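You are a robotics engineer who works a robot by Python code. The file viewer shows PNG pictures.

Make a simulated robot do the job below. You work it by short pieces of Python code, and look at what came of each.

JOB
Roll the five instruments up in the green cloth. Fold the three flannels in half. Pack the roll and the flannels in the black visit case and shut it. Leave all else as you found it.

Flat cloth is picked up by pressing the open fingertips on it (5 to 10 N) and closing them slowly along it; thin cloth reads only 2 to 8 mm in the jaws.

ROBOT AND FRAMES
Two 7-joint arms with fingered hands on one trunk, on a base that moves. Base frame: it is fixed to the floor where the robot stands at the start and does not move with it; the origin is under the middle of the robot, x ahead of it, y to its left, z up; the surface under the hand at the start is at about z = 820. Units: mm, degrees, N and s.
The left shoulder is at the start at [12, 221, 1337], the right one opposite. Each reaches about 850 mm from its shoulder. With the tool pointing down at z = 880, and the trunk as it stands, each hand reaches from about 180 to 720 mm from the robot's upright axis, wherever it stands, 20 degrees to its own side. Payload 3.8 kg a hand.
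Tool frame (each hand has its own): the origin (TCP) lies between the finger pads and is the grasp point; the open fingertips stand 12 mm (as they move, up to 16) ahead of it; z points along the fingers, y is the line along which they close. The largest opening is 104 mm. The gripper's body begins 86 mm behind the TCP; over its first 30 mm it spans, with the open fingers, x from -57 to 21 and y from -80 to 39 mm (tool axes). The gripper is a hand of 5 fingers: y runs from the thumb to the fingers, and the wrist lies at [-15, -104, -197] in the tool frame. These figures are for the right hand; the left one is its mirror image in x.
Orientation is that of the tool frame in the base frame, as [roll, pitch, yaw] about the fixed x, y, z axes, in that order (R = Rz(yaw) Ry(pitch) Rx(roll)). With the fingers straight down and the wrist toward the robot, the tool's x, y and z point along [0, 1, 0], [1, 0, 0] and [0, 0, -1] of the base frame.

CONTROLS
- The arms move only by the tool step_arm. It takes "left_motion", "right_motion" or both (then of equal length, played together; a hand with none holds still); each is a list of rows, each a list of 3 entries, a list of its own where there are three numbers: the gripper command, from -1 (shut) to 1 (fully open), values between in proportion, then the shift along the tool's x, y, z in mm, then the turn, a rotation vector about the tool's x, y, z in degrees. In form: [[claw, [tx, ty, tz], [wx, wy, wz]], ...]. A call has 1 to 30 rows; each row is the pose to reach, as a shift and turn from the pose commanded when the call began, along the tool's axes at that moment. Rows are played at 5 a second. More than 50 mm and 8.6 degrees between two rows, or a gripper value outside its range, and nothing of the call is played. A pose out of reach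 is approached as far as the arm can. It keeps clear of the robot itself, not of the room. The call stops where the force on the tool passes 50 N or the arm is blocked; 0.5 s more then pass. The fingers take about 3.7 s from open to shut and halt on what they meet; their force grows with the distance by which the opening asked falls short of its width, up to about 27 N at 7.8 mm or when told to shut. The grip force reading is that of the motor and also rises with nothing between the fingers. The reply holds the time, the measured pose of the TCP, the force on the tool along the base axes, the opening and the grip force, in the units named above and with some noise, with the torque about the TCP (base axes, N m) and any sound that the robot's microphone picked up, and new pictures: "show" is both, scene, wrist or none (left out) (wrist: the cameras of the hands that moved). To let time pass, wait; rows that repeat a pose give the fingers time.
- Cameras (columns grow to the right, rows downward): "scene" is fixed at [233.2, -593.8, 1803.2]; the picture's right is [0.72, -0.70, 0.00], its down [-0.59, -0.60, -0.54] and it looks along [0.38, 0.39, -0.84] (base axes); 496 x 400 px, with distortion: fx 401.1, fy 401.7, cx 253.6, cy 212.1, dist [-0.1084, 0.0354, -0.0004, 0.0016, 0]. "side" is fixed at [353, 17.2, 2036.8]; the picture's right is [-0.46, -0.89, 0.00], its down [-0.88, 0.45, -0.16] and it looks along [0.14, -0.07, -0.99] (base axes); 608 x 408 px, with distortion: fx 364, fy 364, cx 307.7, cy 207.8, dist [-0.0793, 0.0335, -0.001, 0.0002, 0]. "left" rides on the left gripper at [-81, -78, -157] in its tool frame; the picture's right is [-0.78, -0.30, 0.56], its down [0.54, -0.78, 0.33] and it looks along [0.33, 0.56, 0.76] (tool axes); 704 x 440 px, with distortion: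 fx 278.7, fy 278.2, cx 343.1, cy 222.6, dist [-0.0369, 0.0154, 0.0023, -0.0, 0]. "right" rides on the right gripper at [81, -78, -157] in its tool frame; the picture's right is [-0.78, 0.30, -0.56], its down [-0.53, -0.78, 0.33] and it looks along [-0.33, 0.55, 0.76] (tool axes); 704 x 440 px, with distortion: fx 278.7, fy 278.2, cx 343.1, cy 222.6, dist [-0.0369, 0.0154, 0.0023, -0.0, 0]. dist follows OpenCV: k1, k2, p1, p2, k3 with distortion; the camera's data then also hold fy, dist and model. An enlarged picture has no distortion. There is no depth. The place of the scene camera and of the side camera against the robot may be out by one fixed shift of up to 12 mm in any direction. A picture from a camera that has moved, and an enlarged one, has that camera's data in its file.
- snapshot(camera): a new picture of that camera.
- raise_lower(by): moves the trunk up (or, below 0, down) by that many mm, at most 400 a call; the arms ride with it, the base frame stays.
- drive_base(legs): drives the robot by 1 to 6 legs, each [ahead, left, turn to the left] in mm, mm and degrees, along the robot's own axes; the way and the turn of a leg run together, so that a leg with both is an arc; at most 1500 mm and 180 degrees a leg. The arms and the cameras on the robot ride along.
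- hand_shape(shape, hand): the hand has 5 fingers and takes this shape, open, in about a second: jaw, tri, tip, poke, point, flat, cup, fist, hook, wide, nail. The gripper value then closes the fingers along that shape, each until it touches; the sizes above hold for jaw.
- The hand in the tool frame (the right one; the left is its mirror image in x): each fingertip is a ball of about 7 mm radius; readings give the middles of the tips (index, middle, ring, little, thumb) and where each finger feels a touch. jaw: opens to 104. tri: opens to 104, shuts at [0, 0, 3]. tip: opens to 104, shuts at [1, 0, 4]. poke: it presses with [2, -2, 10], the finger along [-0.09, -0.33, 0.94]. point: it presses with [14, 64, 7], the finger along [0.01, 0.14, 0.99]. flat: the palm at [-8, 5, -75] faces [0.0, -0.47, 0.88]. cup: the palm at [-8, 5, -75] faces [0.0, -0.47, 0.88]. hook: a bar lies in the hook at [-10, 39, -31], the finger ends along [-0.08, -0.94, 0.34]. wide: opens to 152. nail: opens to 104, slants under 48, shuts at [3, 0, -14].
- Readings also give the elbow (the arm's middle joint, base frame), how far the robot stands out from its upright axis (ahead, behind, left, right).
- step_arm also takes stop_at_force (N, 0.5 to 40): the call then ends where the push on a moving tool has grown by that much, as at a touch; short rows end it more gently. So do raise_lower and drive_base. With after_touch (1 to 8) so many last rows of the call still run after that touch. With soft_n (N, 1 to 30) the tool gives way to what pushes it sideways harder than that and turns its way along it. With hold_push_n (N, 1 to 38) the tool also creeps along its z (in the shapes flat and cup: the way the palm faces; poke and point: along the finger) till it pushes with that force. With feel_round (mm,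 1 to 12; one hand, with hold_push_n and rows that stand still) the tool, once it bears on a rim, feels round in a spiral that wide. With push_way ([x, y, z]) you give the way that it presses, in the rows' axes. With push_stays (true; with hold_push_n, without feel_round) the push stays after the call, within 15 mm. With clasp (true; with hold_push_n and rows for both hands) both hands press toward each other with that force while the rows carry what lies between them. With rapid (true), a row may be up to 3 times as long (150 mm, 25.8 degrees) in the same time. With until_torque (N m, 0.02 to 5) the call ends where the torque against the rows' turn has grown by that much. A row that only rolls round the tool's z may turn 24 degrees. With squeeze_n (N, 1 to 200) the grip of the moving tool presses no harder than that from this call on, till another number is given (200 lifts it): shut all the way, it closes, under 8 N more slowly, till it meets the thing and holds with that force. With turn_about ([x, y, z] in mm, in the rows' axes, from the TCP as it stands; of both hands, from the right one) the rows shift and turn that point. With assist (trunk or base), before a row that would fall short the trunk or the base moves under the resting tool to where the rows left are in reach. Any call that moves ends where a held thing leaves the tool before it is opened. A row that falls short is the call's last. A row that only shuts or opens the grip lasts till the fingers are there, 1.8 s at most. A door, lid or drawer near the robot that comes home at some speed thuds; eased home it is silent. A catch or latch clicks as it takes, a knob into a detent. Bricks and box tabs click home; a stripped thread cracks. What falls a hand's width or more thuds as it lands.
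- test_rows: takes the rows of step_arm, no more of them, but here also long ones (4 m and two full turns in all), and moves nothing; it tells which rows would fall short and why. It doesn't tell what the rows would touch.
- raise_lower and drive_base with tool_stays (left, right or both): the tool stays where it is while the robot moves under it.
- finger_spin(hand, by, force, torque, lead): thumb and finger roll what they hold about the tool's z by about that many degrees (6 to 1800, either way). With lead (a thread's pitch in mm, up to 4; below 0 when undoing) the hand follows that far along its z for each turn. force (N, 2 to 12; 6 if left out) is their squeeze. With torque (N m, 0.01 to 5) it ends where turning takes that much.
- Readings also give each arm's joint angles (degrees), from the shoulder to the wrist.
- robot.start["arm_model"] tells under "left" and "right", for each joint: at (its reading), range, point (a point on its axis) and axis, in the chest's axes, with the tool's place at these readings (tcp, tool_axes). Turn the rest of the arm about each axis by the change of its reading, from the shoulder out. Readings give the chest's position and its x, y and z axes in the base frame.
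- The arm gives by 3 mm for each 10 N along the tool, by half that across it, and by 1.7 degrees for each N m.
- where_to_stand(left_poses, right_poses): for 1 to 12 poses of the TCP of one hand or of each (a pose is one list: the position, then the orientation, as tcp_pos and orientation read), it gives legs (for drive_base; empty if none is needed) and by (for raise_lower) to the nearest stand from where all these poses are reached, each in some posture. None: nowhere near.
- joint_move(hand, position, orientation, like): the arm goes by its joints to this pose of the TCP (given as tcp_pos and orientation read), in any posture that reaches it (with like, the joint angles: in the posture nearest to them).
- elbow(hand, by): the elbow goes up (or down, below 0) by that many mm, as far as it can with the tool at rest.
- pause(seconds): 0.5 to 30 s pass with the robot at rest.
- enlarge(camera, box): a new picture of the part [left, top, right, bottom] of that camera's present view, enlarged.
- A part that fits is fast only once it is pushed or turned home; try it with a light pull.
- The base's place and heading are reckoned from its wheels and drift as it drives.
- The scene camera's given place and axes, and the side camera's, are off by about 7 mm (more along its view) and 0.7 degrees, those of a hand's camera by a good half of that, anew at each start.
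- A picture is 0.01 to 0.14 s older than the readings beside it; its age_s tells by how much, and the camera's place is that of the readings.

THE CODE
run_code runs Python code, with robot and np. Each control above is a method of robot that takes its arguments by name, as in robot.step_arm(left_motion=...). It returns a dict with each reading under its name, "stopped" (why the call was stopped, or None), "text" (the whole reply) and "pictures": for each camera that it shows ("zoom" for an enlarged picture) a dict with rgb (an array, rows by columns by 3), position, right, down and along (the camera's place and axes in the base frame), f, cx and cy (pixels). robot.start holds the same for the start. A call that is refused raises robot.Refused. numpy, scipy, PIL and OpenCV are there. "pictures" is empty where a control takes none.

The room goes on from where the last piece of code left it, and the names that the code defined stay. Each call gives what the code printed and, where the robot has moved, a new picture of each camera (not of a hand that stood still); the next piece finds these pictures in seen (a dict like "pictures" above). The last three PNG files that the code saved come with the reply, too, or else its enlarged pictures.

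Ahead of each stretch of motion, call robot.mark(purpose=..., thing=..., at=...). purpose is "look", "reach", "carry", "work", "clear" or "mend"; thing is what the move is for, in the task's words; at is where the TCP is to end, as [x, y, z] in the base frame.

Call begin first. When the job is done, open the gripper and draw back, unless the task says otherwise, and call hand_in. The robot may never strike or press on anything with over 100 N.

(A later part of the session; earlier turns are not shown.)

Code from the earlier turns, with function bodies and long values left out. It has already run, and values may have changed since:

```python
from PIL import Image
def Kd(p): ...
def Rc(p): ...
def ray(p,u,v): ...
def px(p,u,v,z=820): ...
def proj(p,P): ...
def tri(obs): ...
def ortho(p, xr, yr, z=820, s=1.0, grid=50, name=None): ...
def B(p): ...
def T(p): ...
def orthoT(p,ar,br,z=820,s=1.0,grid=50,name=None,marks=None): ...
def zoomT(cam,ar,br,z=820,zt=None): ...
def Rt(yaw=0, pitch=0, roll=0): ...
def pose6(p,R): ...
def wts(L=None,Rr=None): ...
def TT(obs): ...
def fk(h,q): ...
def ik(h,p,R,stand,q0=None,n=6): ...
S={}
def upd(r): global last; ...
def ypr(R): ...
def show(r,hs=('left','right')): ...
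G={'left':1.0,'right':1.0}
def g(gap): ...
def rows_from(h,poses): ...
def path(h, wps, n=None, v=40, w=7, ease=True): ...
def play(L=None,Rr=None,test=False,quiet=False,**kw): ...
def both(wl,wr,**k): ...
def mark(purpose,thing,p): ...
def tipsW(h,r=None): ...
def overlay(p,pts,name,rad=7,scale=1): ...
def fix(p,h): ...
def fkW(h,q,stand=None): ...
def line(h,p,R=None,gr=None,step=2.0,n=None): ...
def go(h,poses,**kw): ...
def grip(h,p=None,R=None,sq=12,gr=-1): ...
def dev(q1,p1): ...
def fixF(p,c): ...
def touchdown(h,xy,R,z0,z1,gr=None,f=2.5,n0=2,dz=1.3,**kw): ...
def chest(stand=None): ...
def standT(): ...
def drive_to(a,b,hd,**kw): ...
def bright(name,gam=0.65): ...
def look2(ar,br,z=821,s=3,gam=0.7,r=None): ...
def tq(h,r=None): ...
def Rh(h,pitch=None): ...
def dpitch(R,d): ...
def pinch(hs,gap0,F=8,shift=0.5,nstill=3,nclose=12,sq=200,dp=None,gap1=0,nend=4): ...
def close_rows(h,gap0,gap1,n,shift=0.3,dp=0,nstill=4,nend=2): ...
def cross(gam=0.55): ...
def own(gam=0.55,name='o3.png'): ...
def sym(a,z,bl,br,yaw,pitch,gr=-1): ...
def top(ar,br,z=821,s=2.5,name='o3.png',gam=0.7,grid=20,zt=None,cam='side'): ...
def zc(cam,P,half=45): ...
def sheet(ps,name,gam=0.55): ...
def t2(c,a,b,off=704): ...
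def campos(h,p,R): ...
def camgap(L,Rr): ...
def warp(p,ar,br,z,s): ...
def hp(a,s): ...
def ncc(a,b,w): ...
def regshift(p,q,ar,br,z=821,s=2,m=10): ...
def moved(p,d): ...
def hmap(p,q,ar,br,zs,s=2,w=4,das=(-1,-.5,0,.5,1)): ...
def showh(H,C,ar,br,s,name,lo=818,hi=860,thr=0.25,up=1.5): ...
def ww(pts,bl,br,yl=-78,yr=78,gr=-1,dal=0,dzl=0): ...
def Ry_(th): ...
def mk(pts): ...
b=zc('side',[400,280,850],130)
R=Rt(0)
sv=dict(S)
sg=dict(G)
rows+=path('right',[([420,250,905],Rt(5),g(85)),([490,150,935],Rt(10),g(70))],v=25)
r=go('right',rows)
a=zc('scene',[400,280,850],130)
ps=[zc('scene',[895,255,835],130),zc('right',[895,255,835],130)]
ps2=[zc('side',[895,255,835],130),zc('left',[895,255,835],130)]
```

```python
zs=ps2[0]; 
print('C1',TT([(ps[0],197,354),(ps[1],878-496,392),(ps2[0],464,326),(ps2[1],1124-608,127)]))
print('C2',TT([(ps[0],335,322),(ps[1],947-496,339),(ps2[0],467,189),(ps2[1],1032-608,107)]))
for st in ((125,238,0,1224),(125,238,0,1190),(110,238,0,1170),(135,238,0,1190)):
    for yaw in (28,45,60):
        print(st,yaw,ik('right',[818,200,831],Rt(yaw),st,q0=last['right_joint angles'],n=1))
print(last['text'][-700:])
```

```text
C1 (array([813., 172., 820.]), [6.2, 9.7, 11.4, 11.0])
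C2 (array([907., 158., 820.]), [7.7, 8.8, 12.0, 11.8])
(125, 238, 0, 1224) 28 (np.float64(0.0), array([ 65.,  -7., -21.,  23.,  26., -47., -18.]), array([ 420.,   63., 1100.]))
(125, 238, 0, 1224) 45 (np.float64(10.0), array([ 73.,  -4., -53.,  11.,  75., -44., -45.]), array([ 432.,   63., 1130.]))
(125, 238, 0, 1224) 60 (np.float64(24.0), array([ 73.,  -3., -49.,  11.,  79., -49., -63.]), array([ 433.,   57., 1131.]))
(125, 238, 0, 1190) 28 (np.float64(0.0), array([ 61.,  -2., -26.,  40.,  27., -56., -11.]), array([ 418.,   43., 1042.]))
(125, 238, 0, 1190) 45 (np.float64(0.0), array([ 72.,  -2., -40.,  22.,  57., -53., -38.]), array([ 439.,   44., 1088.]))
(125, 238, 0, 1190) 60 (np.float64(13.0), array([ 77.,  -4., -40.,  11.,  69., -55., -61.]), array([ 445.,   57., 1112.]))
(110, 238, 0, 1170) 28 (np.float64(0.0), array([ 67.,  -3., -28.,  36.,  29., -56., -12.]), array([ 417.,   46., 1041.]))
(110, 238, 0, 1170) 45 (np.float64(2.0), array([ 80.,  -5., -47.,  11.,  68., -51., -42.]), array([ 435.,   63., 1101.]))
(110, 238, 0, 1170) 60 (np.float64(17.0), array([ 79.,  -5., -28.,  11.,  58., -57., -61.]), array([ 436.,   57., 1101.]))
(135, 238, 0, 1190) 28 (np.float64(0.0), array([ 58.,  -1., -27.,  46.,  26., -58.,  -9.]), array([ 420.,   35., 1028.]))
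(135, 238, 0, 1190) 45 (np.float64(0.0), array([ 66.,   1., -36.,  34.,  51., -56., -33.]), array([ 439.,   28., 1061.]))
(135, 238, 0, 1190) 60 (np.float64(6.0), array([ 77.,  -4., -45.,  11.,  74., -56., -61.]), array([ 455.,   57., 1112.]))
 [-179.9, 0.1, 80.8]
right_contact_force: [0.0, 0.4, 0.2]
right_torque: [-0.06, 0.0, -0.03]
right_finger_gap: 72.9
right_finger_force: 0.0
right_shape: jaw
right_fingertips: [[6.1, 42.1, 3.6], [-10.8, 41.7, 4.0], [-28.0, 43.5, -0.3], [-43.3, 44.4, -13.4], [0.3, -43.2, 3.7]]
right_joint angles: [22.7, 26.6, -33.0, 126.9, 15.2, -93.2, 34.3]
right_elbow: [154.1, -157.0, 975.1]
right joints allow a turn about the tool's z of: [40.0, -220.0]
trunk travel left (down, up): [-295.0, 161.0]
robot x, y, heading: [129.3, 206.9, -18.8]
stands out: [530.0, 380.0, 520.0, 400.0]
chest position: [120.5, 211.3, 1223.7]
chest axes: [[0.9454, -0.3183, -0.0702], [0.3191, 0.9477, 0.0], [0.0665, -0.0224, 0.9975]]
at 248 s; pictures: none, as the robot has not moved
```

```python
mark('reach','yellow flannel',[812,196,880])
drive_to(137,238,0)
R=Rt(30)
wr=[([700,175,915],Rt(22),g(66)),([808,193,885],R,g(62))]
wl=[([600,420,960],Rt(-25),g(62))]
L,Rr=both(wl,wr,v=36)
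print(camgap(L,Rr))
if play(L,Rr,test=True):
    r=play(L,Rr)
    look2((740,940),(110,350),z=824,s=4,gam=0.8)
```

```text
t 250.3 stopped None
  left [592.7 438.2 959.7] ypr [-35.4  -0.    0.1] F [ 0.5 -0.2  0.6] gap 56.4 gf 0.0 elb [ 256.  681. 1050.] q [ 23.  51. -19. 121.  58. -75.   2.]
  right [570.6 147.7 934.4] ypr [ 9.5 -0.1 -0.2] F [-0.   0.1  0.2] gap 73.1 gf 0.0 elb [276. -99. 975.] q [ 23.  27. -33. 127.  15. -93.  34.]
stand [ 1.382e+02  2.366e+02 -1.000e-01] chest [ 126.  239. 1224.]
[201. 198. 198. 201. 208. 218. 231. 247. 261. 268.]
TEST 10 every row is in reach
t 252.9 stopped None
  left [600.9 419.7 959.9] ypr [-25.1  -0.1   0. ] F [0.3 0.1 0.3] gap 61.2 gf 0.1 elb [ 269.  664. 1037.] q [ 26.  46. -23. 122.  47. -79.  16.]
  right [808.1 192.8 884.3] ypr [30.1 -0.2  0.1] F [-0.4  0.2  0.6] gap 63.8 gf 0.1 elb [ 418.   12. 1069.] q [ 58.   5. -35.  50.  35. -60.  -8.]
  | left joints allow a turn about the tool's z of: [190.0, -60.0]
  | right joints allow a turn about the tool's z of: [70.0, -20.0]
at 253 s; pictures: scene, right, left, side, o1.png, o2.png
```

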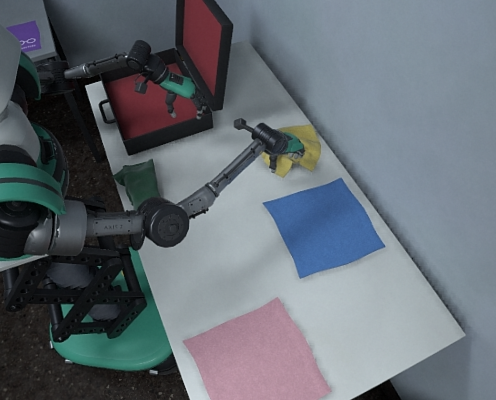

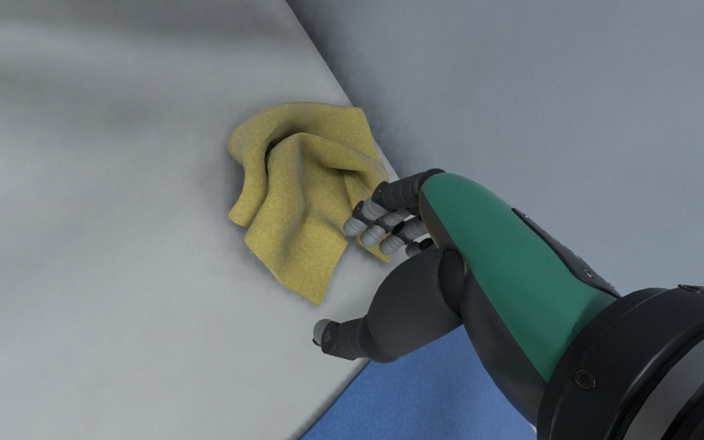

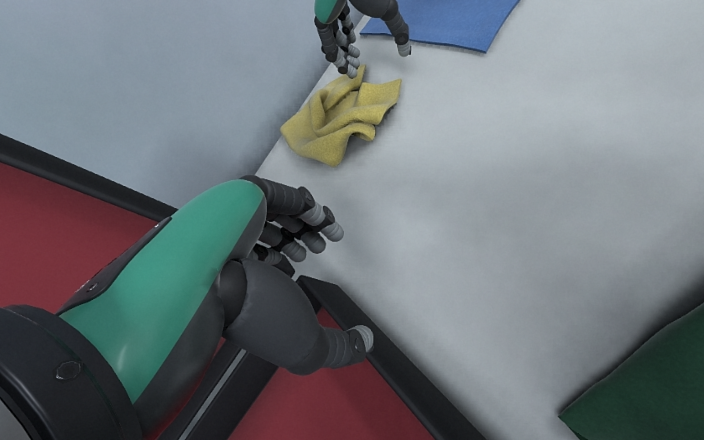

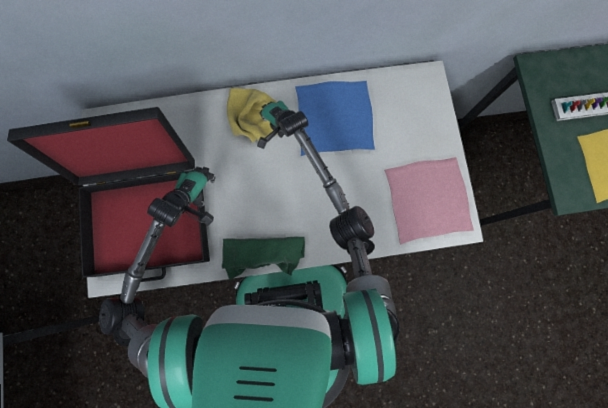

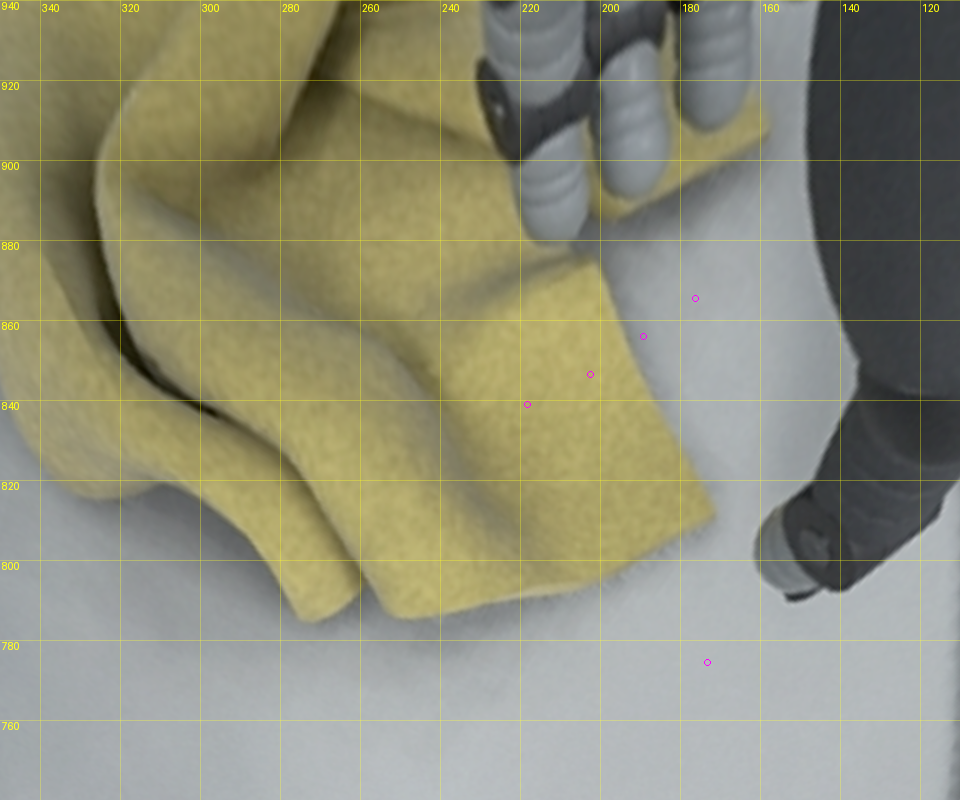

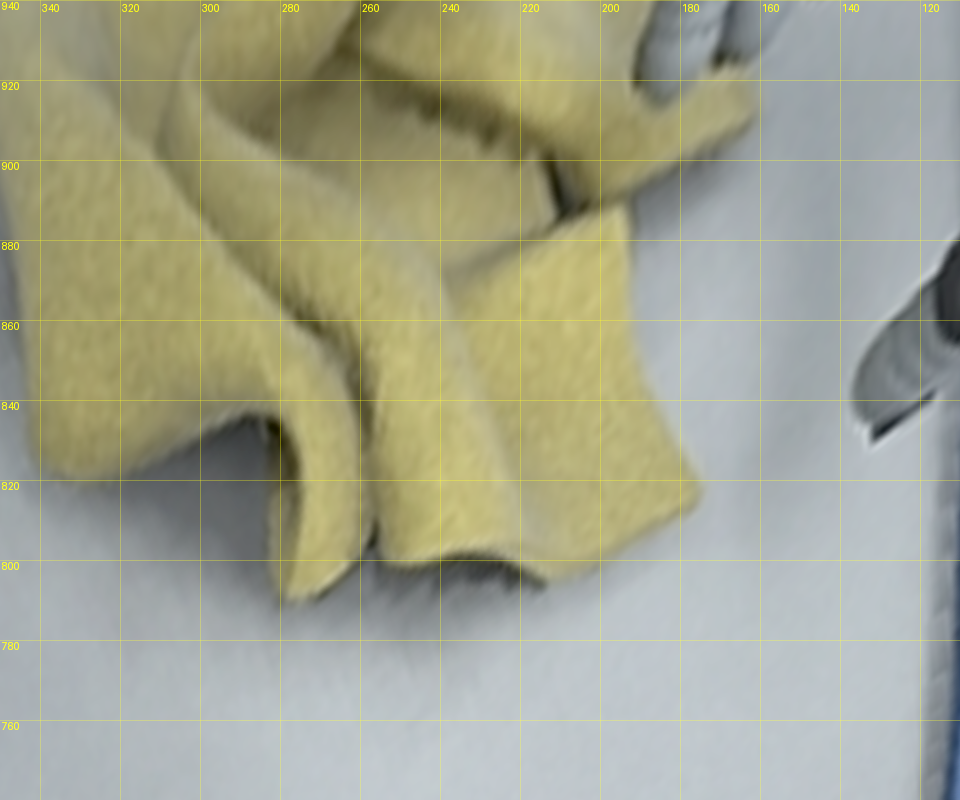

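```python
R=Rt(28,2.5); p=np.array([823,202.5,834.])
mark('reach','yellow flannel',p)
t0=tq('right')
rows=path('right',[(p+[0,0,14],R,g(54)),(p,R,g(54))],v=12)
r=go('right',rows)
r=go('right',[(S['right'][0],R,g(54))]*6,hold_push_n=6)
print(r['right_fingertips'],tq('right')-t0)
own(0.8)
```

```text
t 254.7 stopped None
  right [823.1 202.7 835.4] ypr [27.9  2.4 -0.1] F [0.  0.  1.6] gap 54.5 gf 0.0 elb [ 420.   37. 1074.] q [ 59.  -0. -35.  36.  34. -48. -10.]
  | right joints allow a turn about the tool's z of: [50.0, -10.0]
t 256.2 stopped None
  right [823.5 203.3 834.4] ypr [27.9  2.8  0.2] F [-0.6 -0.6  5.3] gap 54.5 gf 0.0 elb [ 421.   38. 1074.] q [ 59.  -0. -35.  36.  35. -47. -11.]
  | right joints allow a turn about the tool's z of: [50.0, -10.0]
[[6.0, 33.6, 4.0], [-11.1, 34.3, 3.8], [-27.5, 34.4, 0.2], [-42.5, 35.8, -12.3], [0.0, -35.3, 3.5]] [ 0.15   0.002 -0.011]
at 256 s; pictures: scene, right, side, o3.png
```

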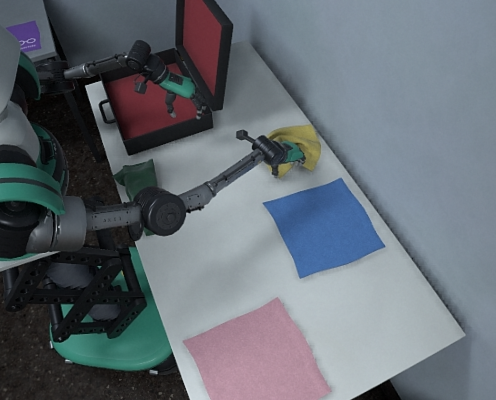

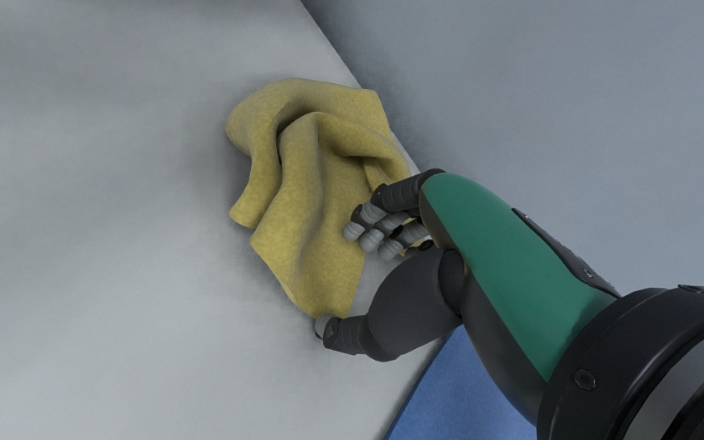

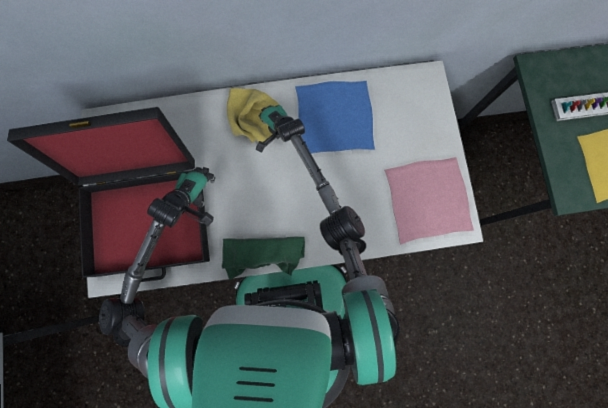

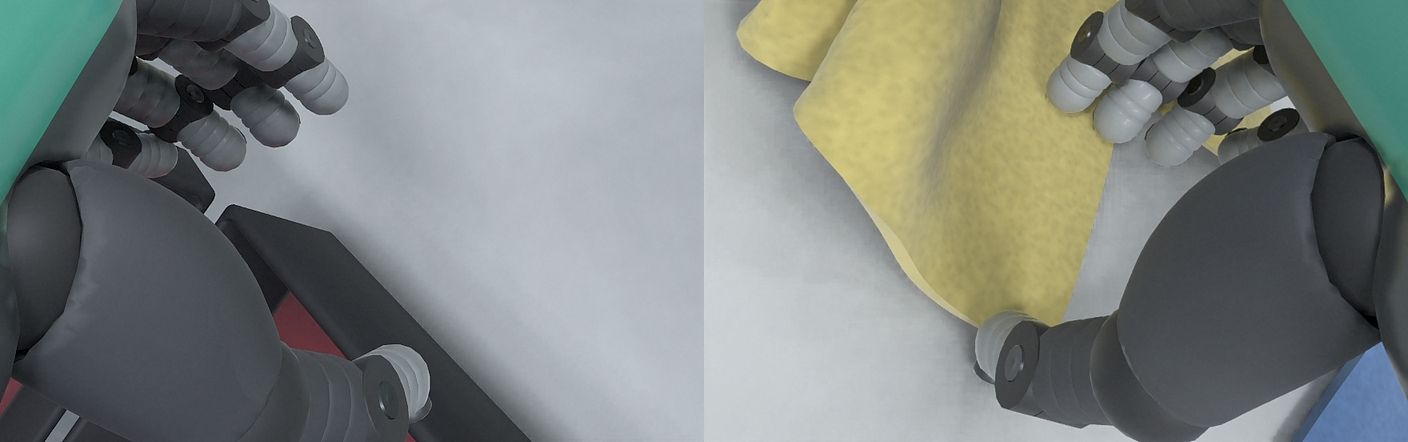

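```python
rows=close_rows('right',54,24,10,shift=0.3,dp=-1.3,nstill=3,nend=1)
r=go('right',rows,hold_push_n=6.5,squeeze_n=10)
print(r['right_fingertips'],tq('right')-t0)
a=robot.enlarge(camera='right',box=[260,180,430,360])['pictures']['zoom']; b=zc('left',[825,205,835],70); sheet([a,b],'o3.png',0.8)
```

```text
t 260.9 stopped None
  right [833.3 208.2 833. ] ypr [27.9  1.9  0. ] F [ 0.4 -0.2  6.2] gap 19.7 gf 1.6 elb [ 433.   62. 1107.] q [ 66.  -6. -33.  21.  37. -42. -16.]
  | right joints allow a turn about the tool's z of: [40.0, 0.0]
[[6.2, 13.7, 3.3], [-10.6, 17.7, 3.3], [-27.6, 14.4, 0.7], [-42.6, 16.3, -11.7], [0.0, -11.4, 1.8]] [-0.116  0.022 -0.01 ]
o3.png x offsets [  0 704]
at 261 s; pictures: scene, right, side, o3.png
```

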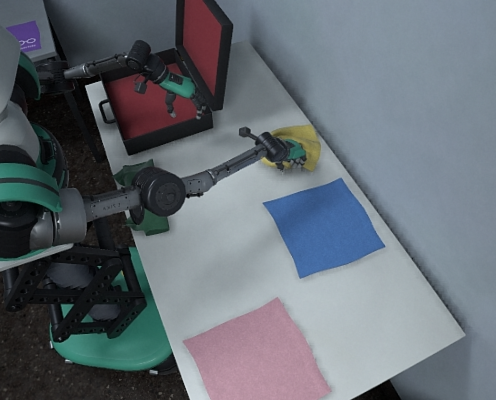

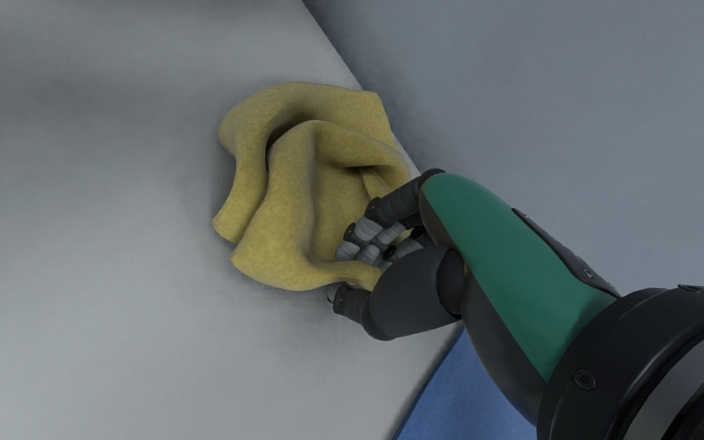

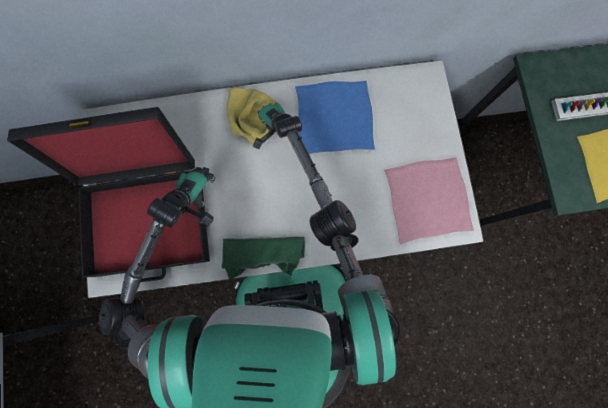

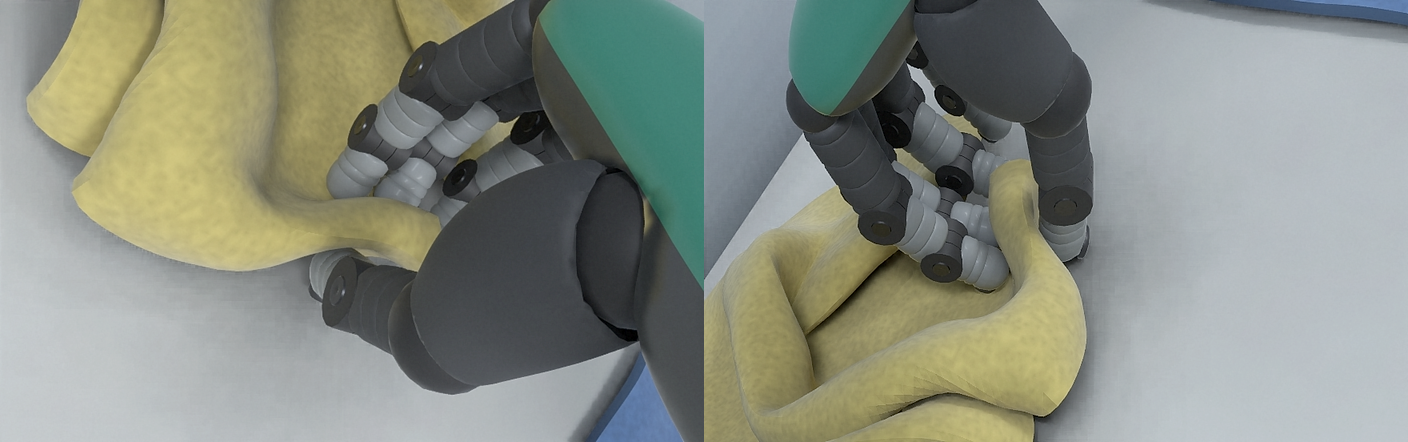

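```python
p,R=S['right']; R=Rt(28,1.5)
r=go('right',[(p+[0,0,0.5],R,g(16)),(p+[0,0,1.5],R,g(10)),(p+[0,0,2],R,g(4)),(p+[0,0,2],R,-1)],squeeze_n=10)
for k in range(3):
    if last['right_finger_force']>7: break
    upd(robot.pause(seconds=0.5))
show(last,['right'])
mark('work','yellow flannel',[620,130,960])
rows=path('right',[([815,198,862],Rt(28),-1),([730,160,925],Rt(22,5),-1),([620,125,960],Rt(15,10),-1)],v=22)
print(camgap([(*S['left'],0)],rows).min())
r=go('right',rows)
top((520,1010),(60,420),z=830,s=2,name='o1.png',gam=0.8,zt=960)
ps=[zc('scene',[730,200,880],190),zc('left',[730,200,880],190)]; sheet(ps,'o2.png',0.75)
```

```text
t 262.4 stopped None
  right [833.1 208.1 833.6] ypr [27.9  1.6  0.1] F [ 0.7 -0.1  4.4] gap 11.2 gf 9.5 elb [ 435.   64. 1110.] q [ 67.  -6. -33.  20.  37. -43. -16.]
  | right joints allow a turn about the tool's z of: [40.0, 0.0]
t 262.4 stopped None
  right [833.1 208.1 833.6] ypr [27.9  1.6  0.1] F [ 0.7 -0.1  4.4] gap 11.2 gf 9.5 elb [ 435.   64. 1110.] q [ 67.  -6. -33.  20.  37. -43. -16.]
  | right joints allow a turn about the tool's z of: [40.0, 0.0]
202.0
t 266.1 stopped None
  right [620.3 123.7 959.3] ypr [15.2  9.5 -0.1] F [ 0.  -0.1  0.2] gap 10.1 gf 9.9 elb [ 289. -155. 1018.] q [ 29.  40. -35. 125.  25. -76.  35.]
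  | right joints allow a turn about the tool's z of: [60.0, -210.0]
o2.png x offsets [  0 496]
at 266 s; pictures: scene, right, side, o1.png, o2.png
```

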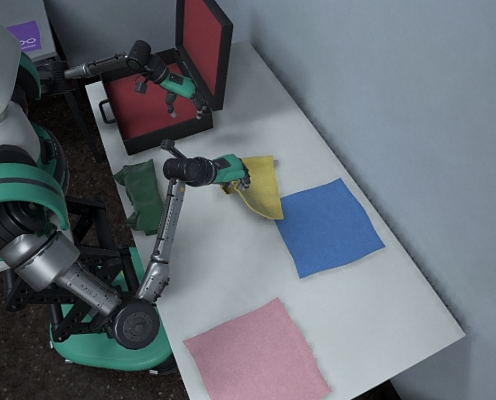

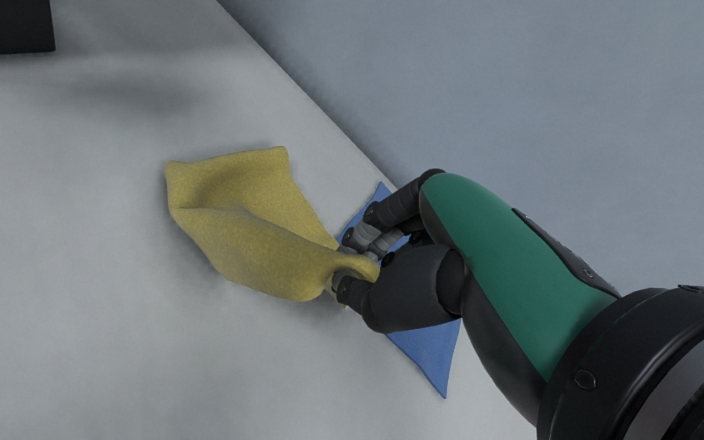

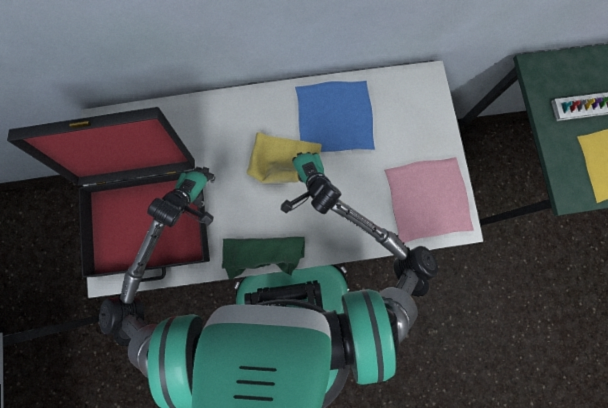

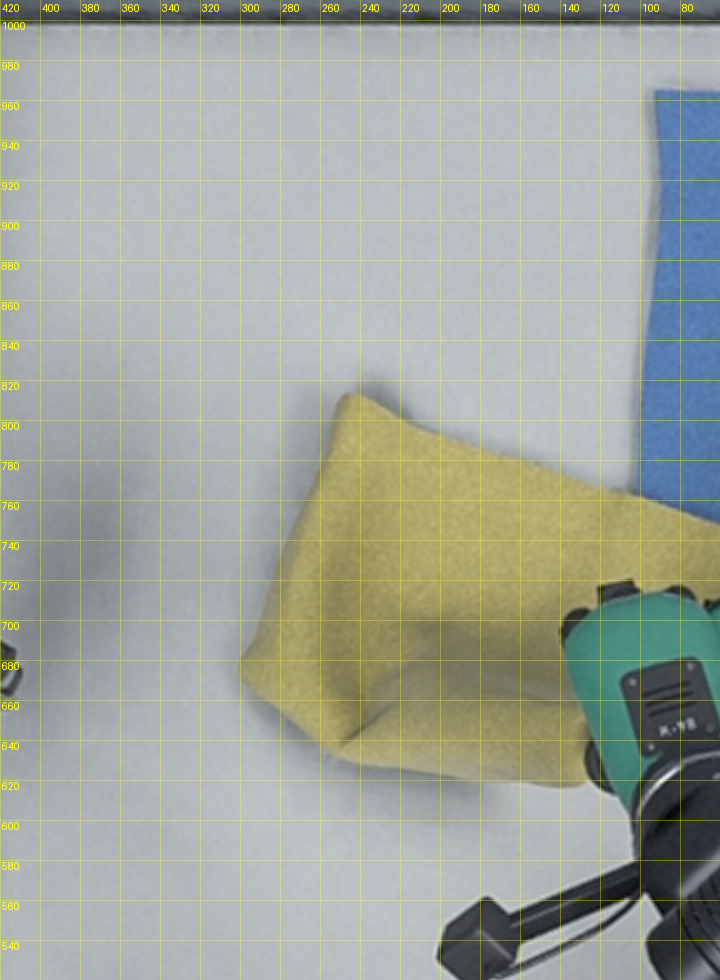

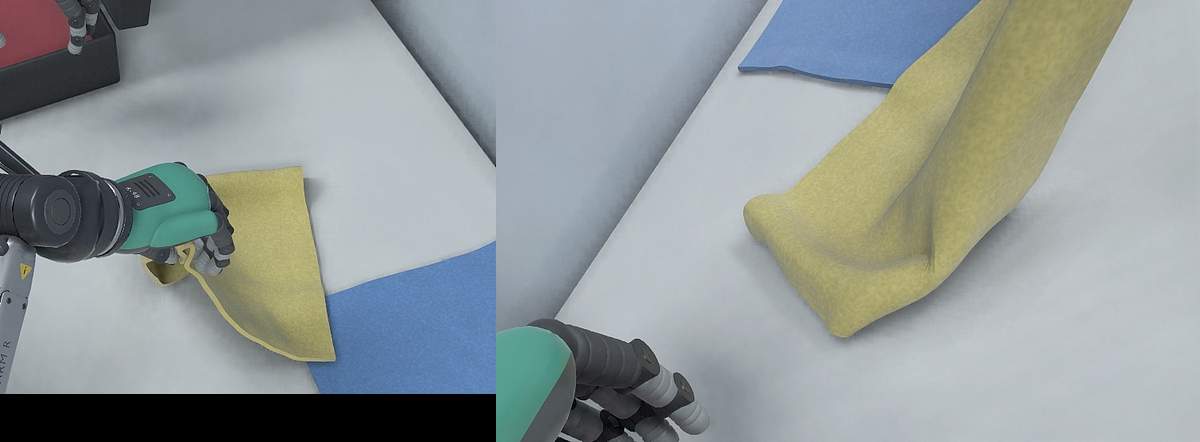

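```python
rows=path('right',[([650,165,1060],Rt(15,28),-1),([680,200,1185],Rt(15,50),-1)],v=24)
print(camgap([(*S['left'],0)],rows).min())
if go('right',rows,test=True):
    mark('work','yellow flannel',[680,200,1185])
    r=go('right',rows)
    ps=[zc('scene',[680,200,1010],220),zc('left',[680,200,980],190)]; sheet(ps,'o2.png',0.75)
    ps2=[zc('side',[680,200,1010],170),zc('right',[680,200,1000],170)]; sheet(ps2,'o3.png',0.75)
```

```text
177.0
TEST 14 every row is in reach
t 269.5 stopped None
  right [ 679.6  200.3 1184.1] ypr [15.  50.3  0. ] F [ 0.2 -0.2 -0.3] gap 10.2 gf 9.9 elb [ 351.  -99. 1026.] q [ 42.  27. -36. 128.  -1. -65.  42.]
  | right joints allow a turn about the tool's z of: [90.0, -250.0]
o2.png x offsets [  0 496]
o3.png x offsets [  0 608]
at 271 s; pictures: scene, right, side, o2.png, o3.png
```

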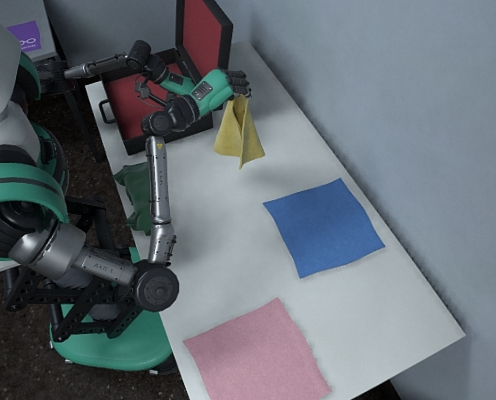

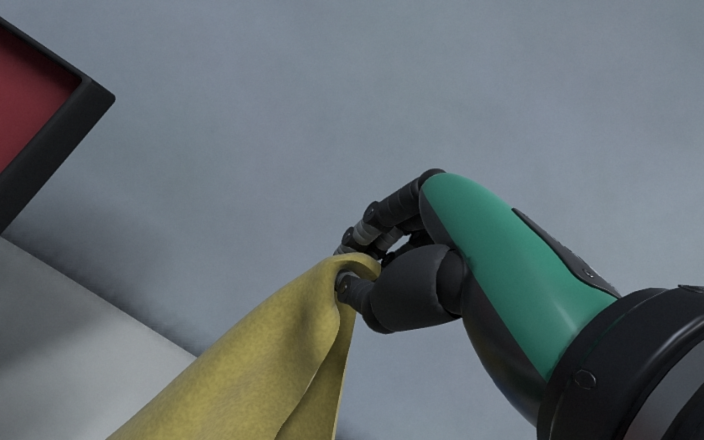

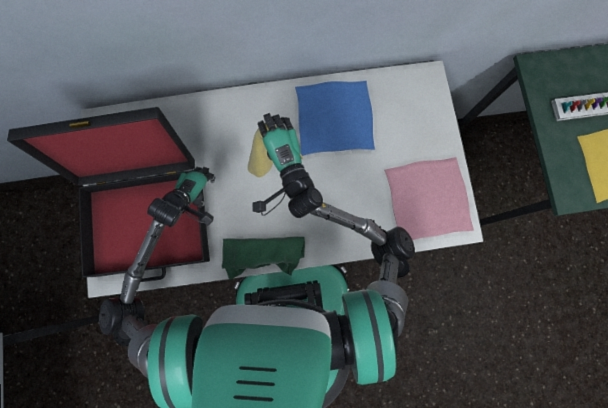

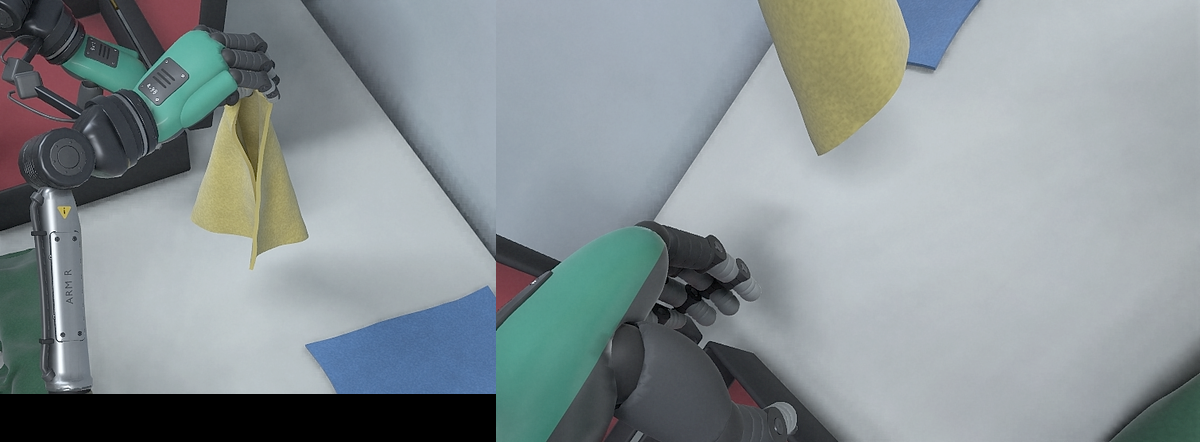

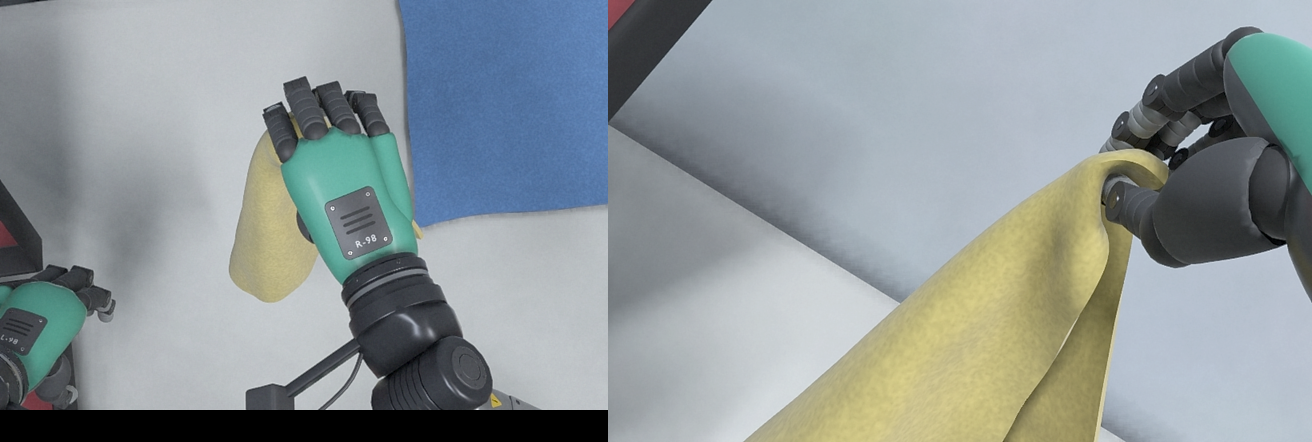

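```python
a=fixF(robot.enlarge(camera='scene',box=[195,90,290,175])['pictures']['zoom'],'scene'); Image.fromarray(a['rgb']).resize((992,800),Image.BICUBIC).save('o1.png'); bright('o1.png',0.8)
b=fix(robot.enlarge(camera='left',box=[330,0,560,144])['pictures']['zoom'],'left'); Image.fromarray(b['rgb']).save('o2.png'); bright('o2.png',0.8)
c=fix(robot.enlarge(camera='right',box=[90,240,410,440])['pictures']['zoom'],'right'); Image.fromarray(c['rgb']).save('o3.png'); bright('o3.png',0.8)
print(a['rgb'].shape)
print('C3?',TT([(ps[0],307,238),(ps[1],820-496,155)]),'C2',TT([(ps[0],252,269),(ps2[0],421,238)]))
```

```text
(394, 496, 3)
C3? (array([775., 249., 838.]), [6.3, 7.2]) C2 (array([ 641.,  109., 1011.]), [0.9, 1.1])
at 271 s; pictures: o1.png, o2.png, o3.png
```

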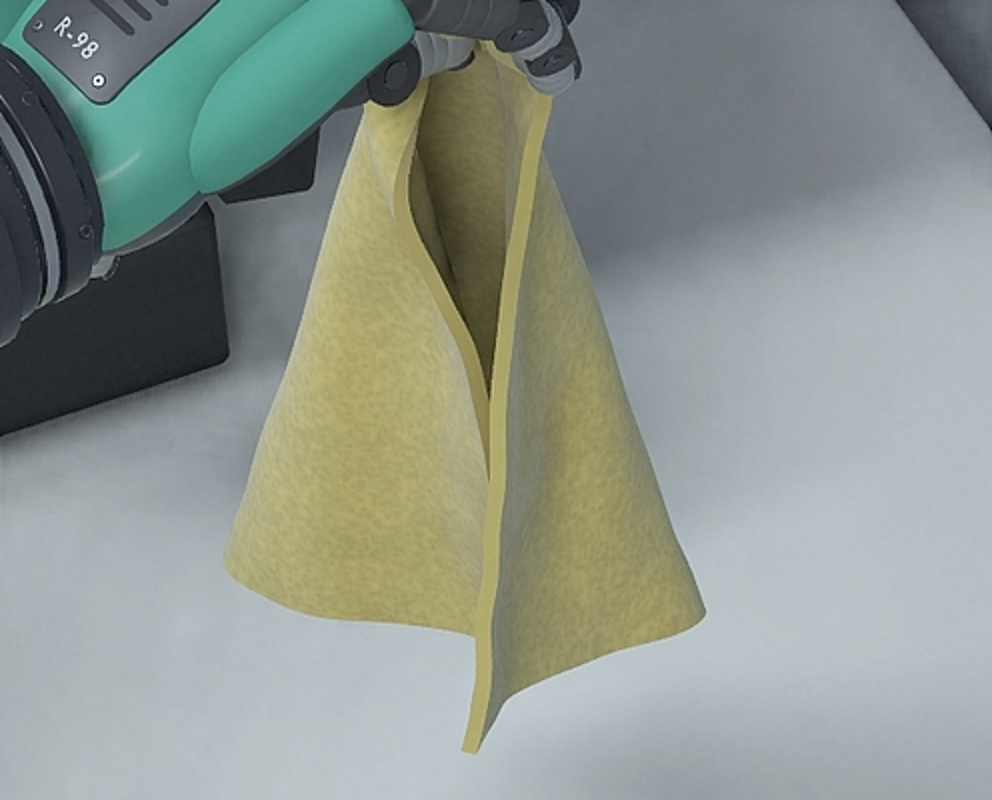

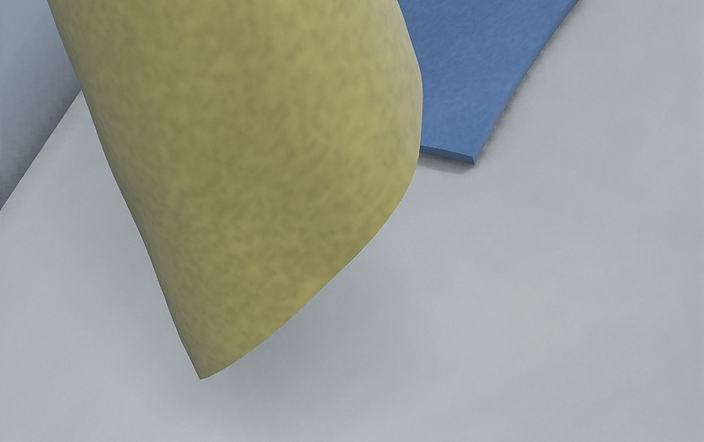

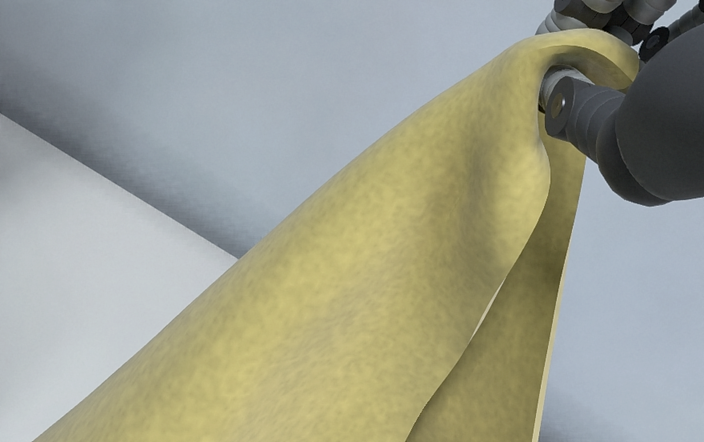

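```python
P0=S['right'][0]
def along(p,u,v,Ls):
    r=T(ray(p,u,v)); o=T(p['position']); out=[]
    for L_ in Ls:
        bq=(o-P0)@r; cq=(o-P0)@(o-P0)-L_**2; d=bq*bq-cq
        out.append((L_,[(o+r*(-bq+s*np.sqrt(d))).round() for s in (-1,1)] if d>0 else None))
    return out
for nm,p,u,v,Ls in (('C3 left cam',b,200,378,(300,325)),('near sil left cam',b,415,180,(240,260,280)),('scene left sil',a,112,276,(230,250,270)),('scene right sil',a,352,300,(250,280,300)),('C4? scene',a,240,313,(215,230)),('side near',ps2[0],265,302,(230,250,270)),('side left',ps2[0],230,265,(250,270))):
    print(nm,along(p,u,v,Ls))
print(a['rgb'].shape)
```

```text
C3 left cam [(300, [array([ 453.,  396., 1162.]), array([705., 275., 895.])]), (325, [array([ 429.,  407., 1188.]), array([729., 264., 869.])])]
near sil left cam [(240, [array([ 519.,  351., 1088.]), array([629., 237., 952.])]), (260, [array([ 498.,  373., 1114.]), array([651., 215., 926.])]), (280, [array([ 481.,  391., 1135.]), array([668., 196., 904.])])]
scene left sil [(230, [array([ 551.,   15., 1228.]), array([618., 242., 966.])]), (250, [array([ 546.,   -2., 1247.]), array([623., 258., 947.])]), (270, [array([ 542.,  -17., 1265.]), array([628., 274., 929.])])]
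scene right sil [(250, [array([ 635.,  -41., 1231.]), array([750., 179., 945.])]), (280, [array([ 623.,  -63., 1259.]), array([762., 201., 916.])]), (300, [array([ 616.,  -78., 1278.]), array([769., 215., 898.])])]
C4? scene [(215, [array([ 602.,    0., 1195.]), array([675., 179., 970.])]), (230, [array([ 597.,  -13., 1211.]), array([680., 192., 954.])])]
side near [(230, [array([ 514.,  210., 1344.]), array([615., 249., 969.])]), (250, [array([ 508.,  208., 1366.]), array([621., 251., 946.])]), (270, [array([ 503.,  206., 1388.]), array([627., 254., 925.])])]
side left [(250, [array([ 527.,  222., 1381.]), array([659., 278., 947.])]), (270, [array([ 521.,  220., 1402.]), array([665., 281., 927.])])]
(394, 496, 3)
at 271 s; pictures: none, as the robot has not moved
```

```python
R1=Ry_(40)@Rt(85)
wr=[([620,290,1170],R1,-1)]
wl=[([575,490,985],Rt(-35,10),g(56))]
L,Rr=both(wl,wr,v=20,w=5)
print(len(L),camgap(L,Rr).min(),ik('right',[620,290,1170],R1,None,q0=last['right_joint angles'],n=1))
if play(L,Rr,test=True):
    mark('work','yellow flannel',[620,290,1170])
    r=play(L,Rr); upd(robot.pause(seconds=0.5))
    ps=[zc('scene',[620,290,1010],200),zc('left',[620,290,980],190)]; sheet(ps,'o2.png',0.75)
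    ps2=[zc('side',[620,290,1010],170),zc('right',[620,290,1000],170)]; sheet(ps2,'o3.png',0.75)
```

```text
19 182.0 (np.float64(0.0), array([ 83.,  30., -61., 115.,  61., -69., -18.]), array([ 431., -106., 1185.]))
TEST 19 every row is in reach
t 275.3 stopped None
  left [574.7 489.6 985.3] ypr [-34.7   9.9   0.2] F [ 0.2 -0.2  0.7] gap 56.4 gf 0.1 elb [ 183.  714. 1074.] q [ -1.  60.   6. 127.  69. -61.  -5.]
  right [ 620.1  290.1 1170. ] ypr [ 86.1   3.3 -39.4] F [-1.   0.3  1.2] gap 9.9 gf 10.0 elb [ 433.  -89. 1156.] q [ 77.  26. -54. 114.  57. -75. -21.]
  | left joints allow a turn about the tool's z of: [180.0, -90.0]
  | right joints allow a turn about the tool's z of: [130.0, -170.0]
o2.png x offsets [  0 496]
o3.png x offsets [  0 608]
at 278 s; pictures: scene, right, left, side, o2.png, o3.png
```

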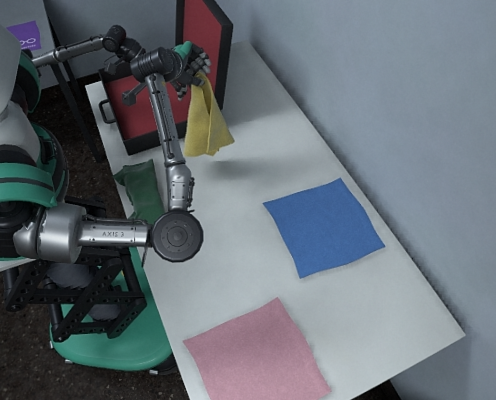

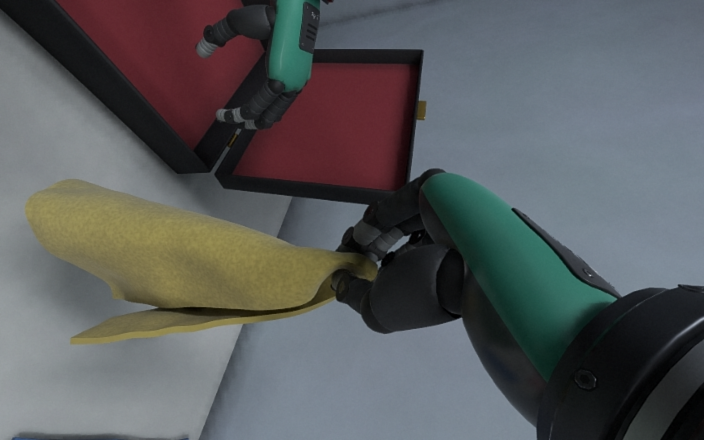

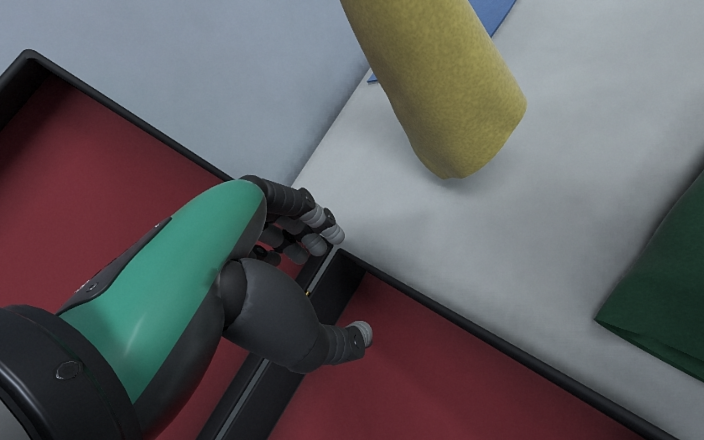

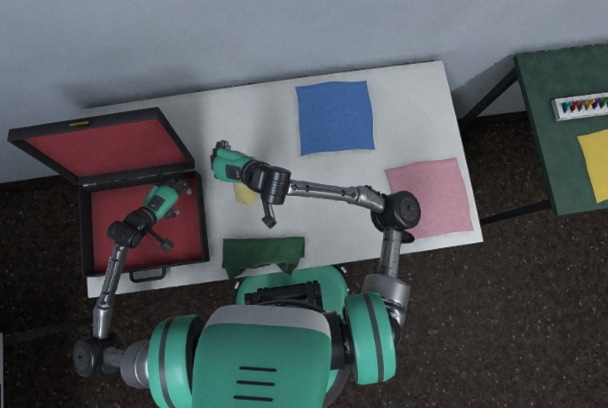

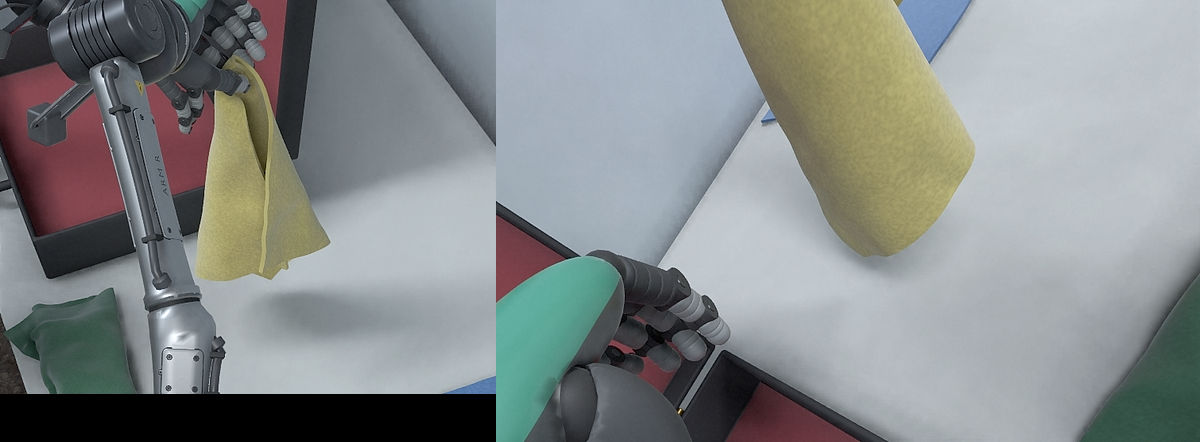

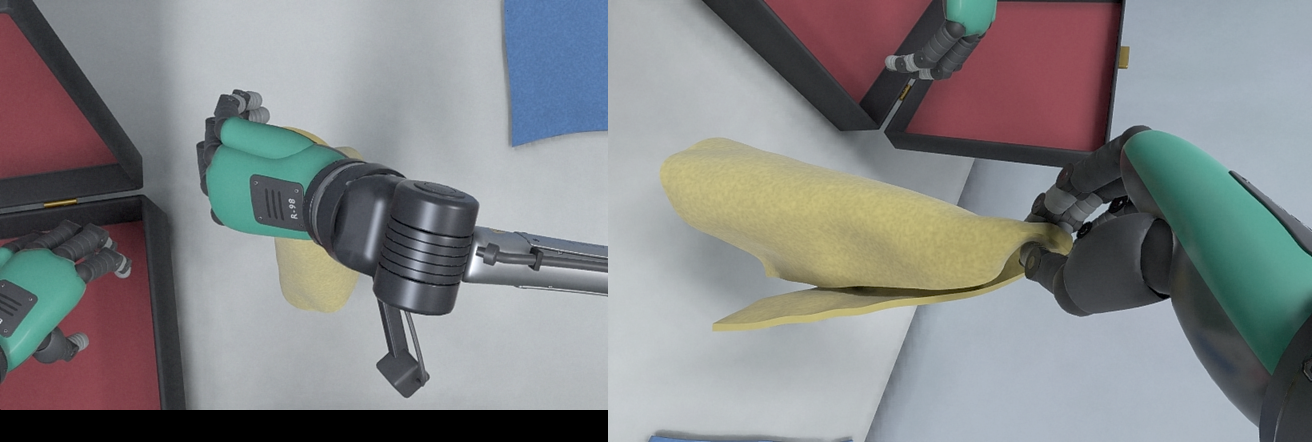

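```python
print('C2',TT([(ps[0],264,274),(ps2[1],106,328)]),'C4',TT([(ps[0],287,266),(ps2[1],162,277)]))
P0=S['right'][0]
for nm,p,u,v,Ls in (('C3 left cam',ps[1],880-496,256,(300,325)),('scene left sil',ps[0],198,276,(250,270)),('scene right sil',ps[0],329,243,(250,280)),('side near',ps2[0],315,310,(250,270))):
    print(nm,[(l,x[1]) for l,x in along(p,u,v,Ls) if x])
a=fixF(robot.enlarge(camera='scene',box=[165,70,255,165])['pictures']['zoom'],'scene'); Image.fromarray(a['rgb']).resize((992,800),Image.BICUBIC).save('o1.png'); bright('o1.png',0.8)
```

```text
C2 (array([598., 208., 995.]), [0.1, 0.1]) C4 (array([637., 247., 950.]), [1.4, 2.5])
C3 left cam [(300, array([611., 339., 874.])), (325, array([629., 324., 847.]))]
scene left sil [(250, array([547., 290., 931.])), (270, array([551., 309., 910.]))]
scene right sil [(250, array([695., 272., 932.])), (280, array([705., 298., 903.]))]
side near [(250, array([549., 306., 931.])), (270, array([553., 309., 909.]))]
at 278 s; pictures: o1.png
```

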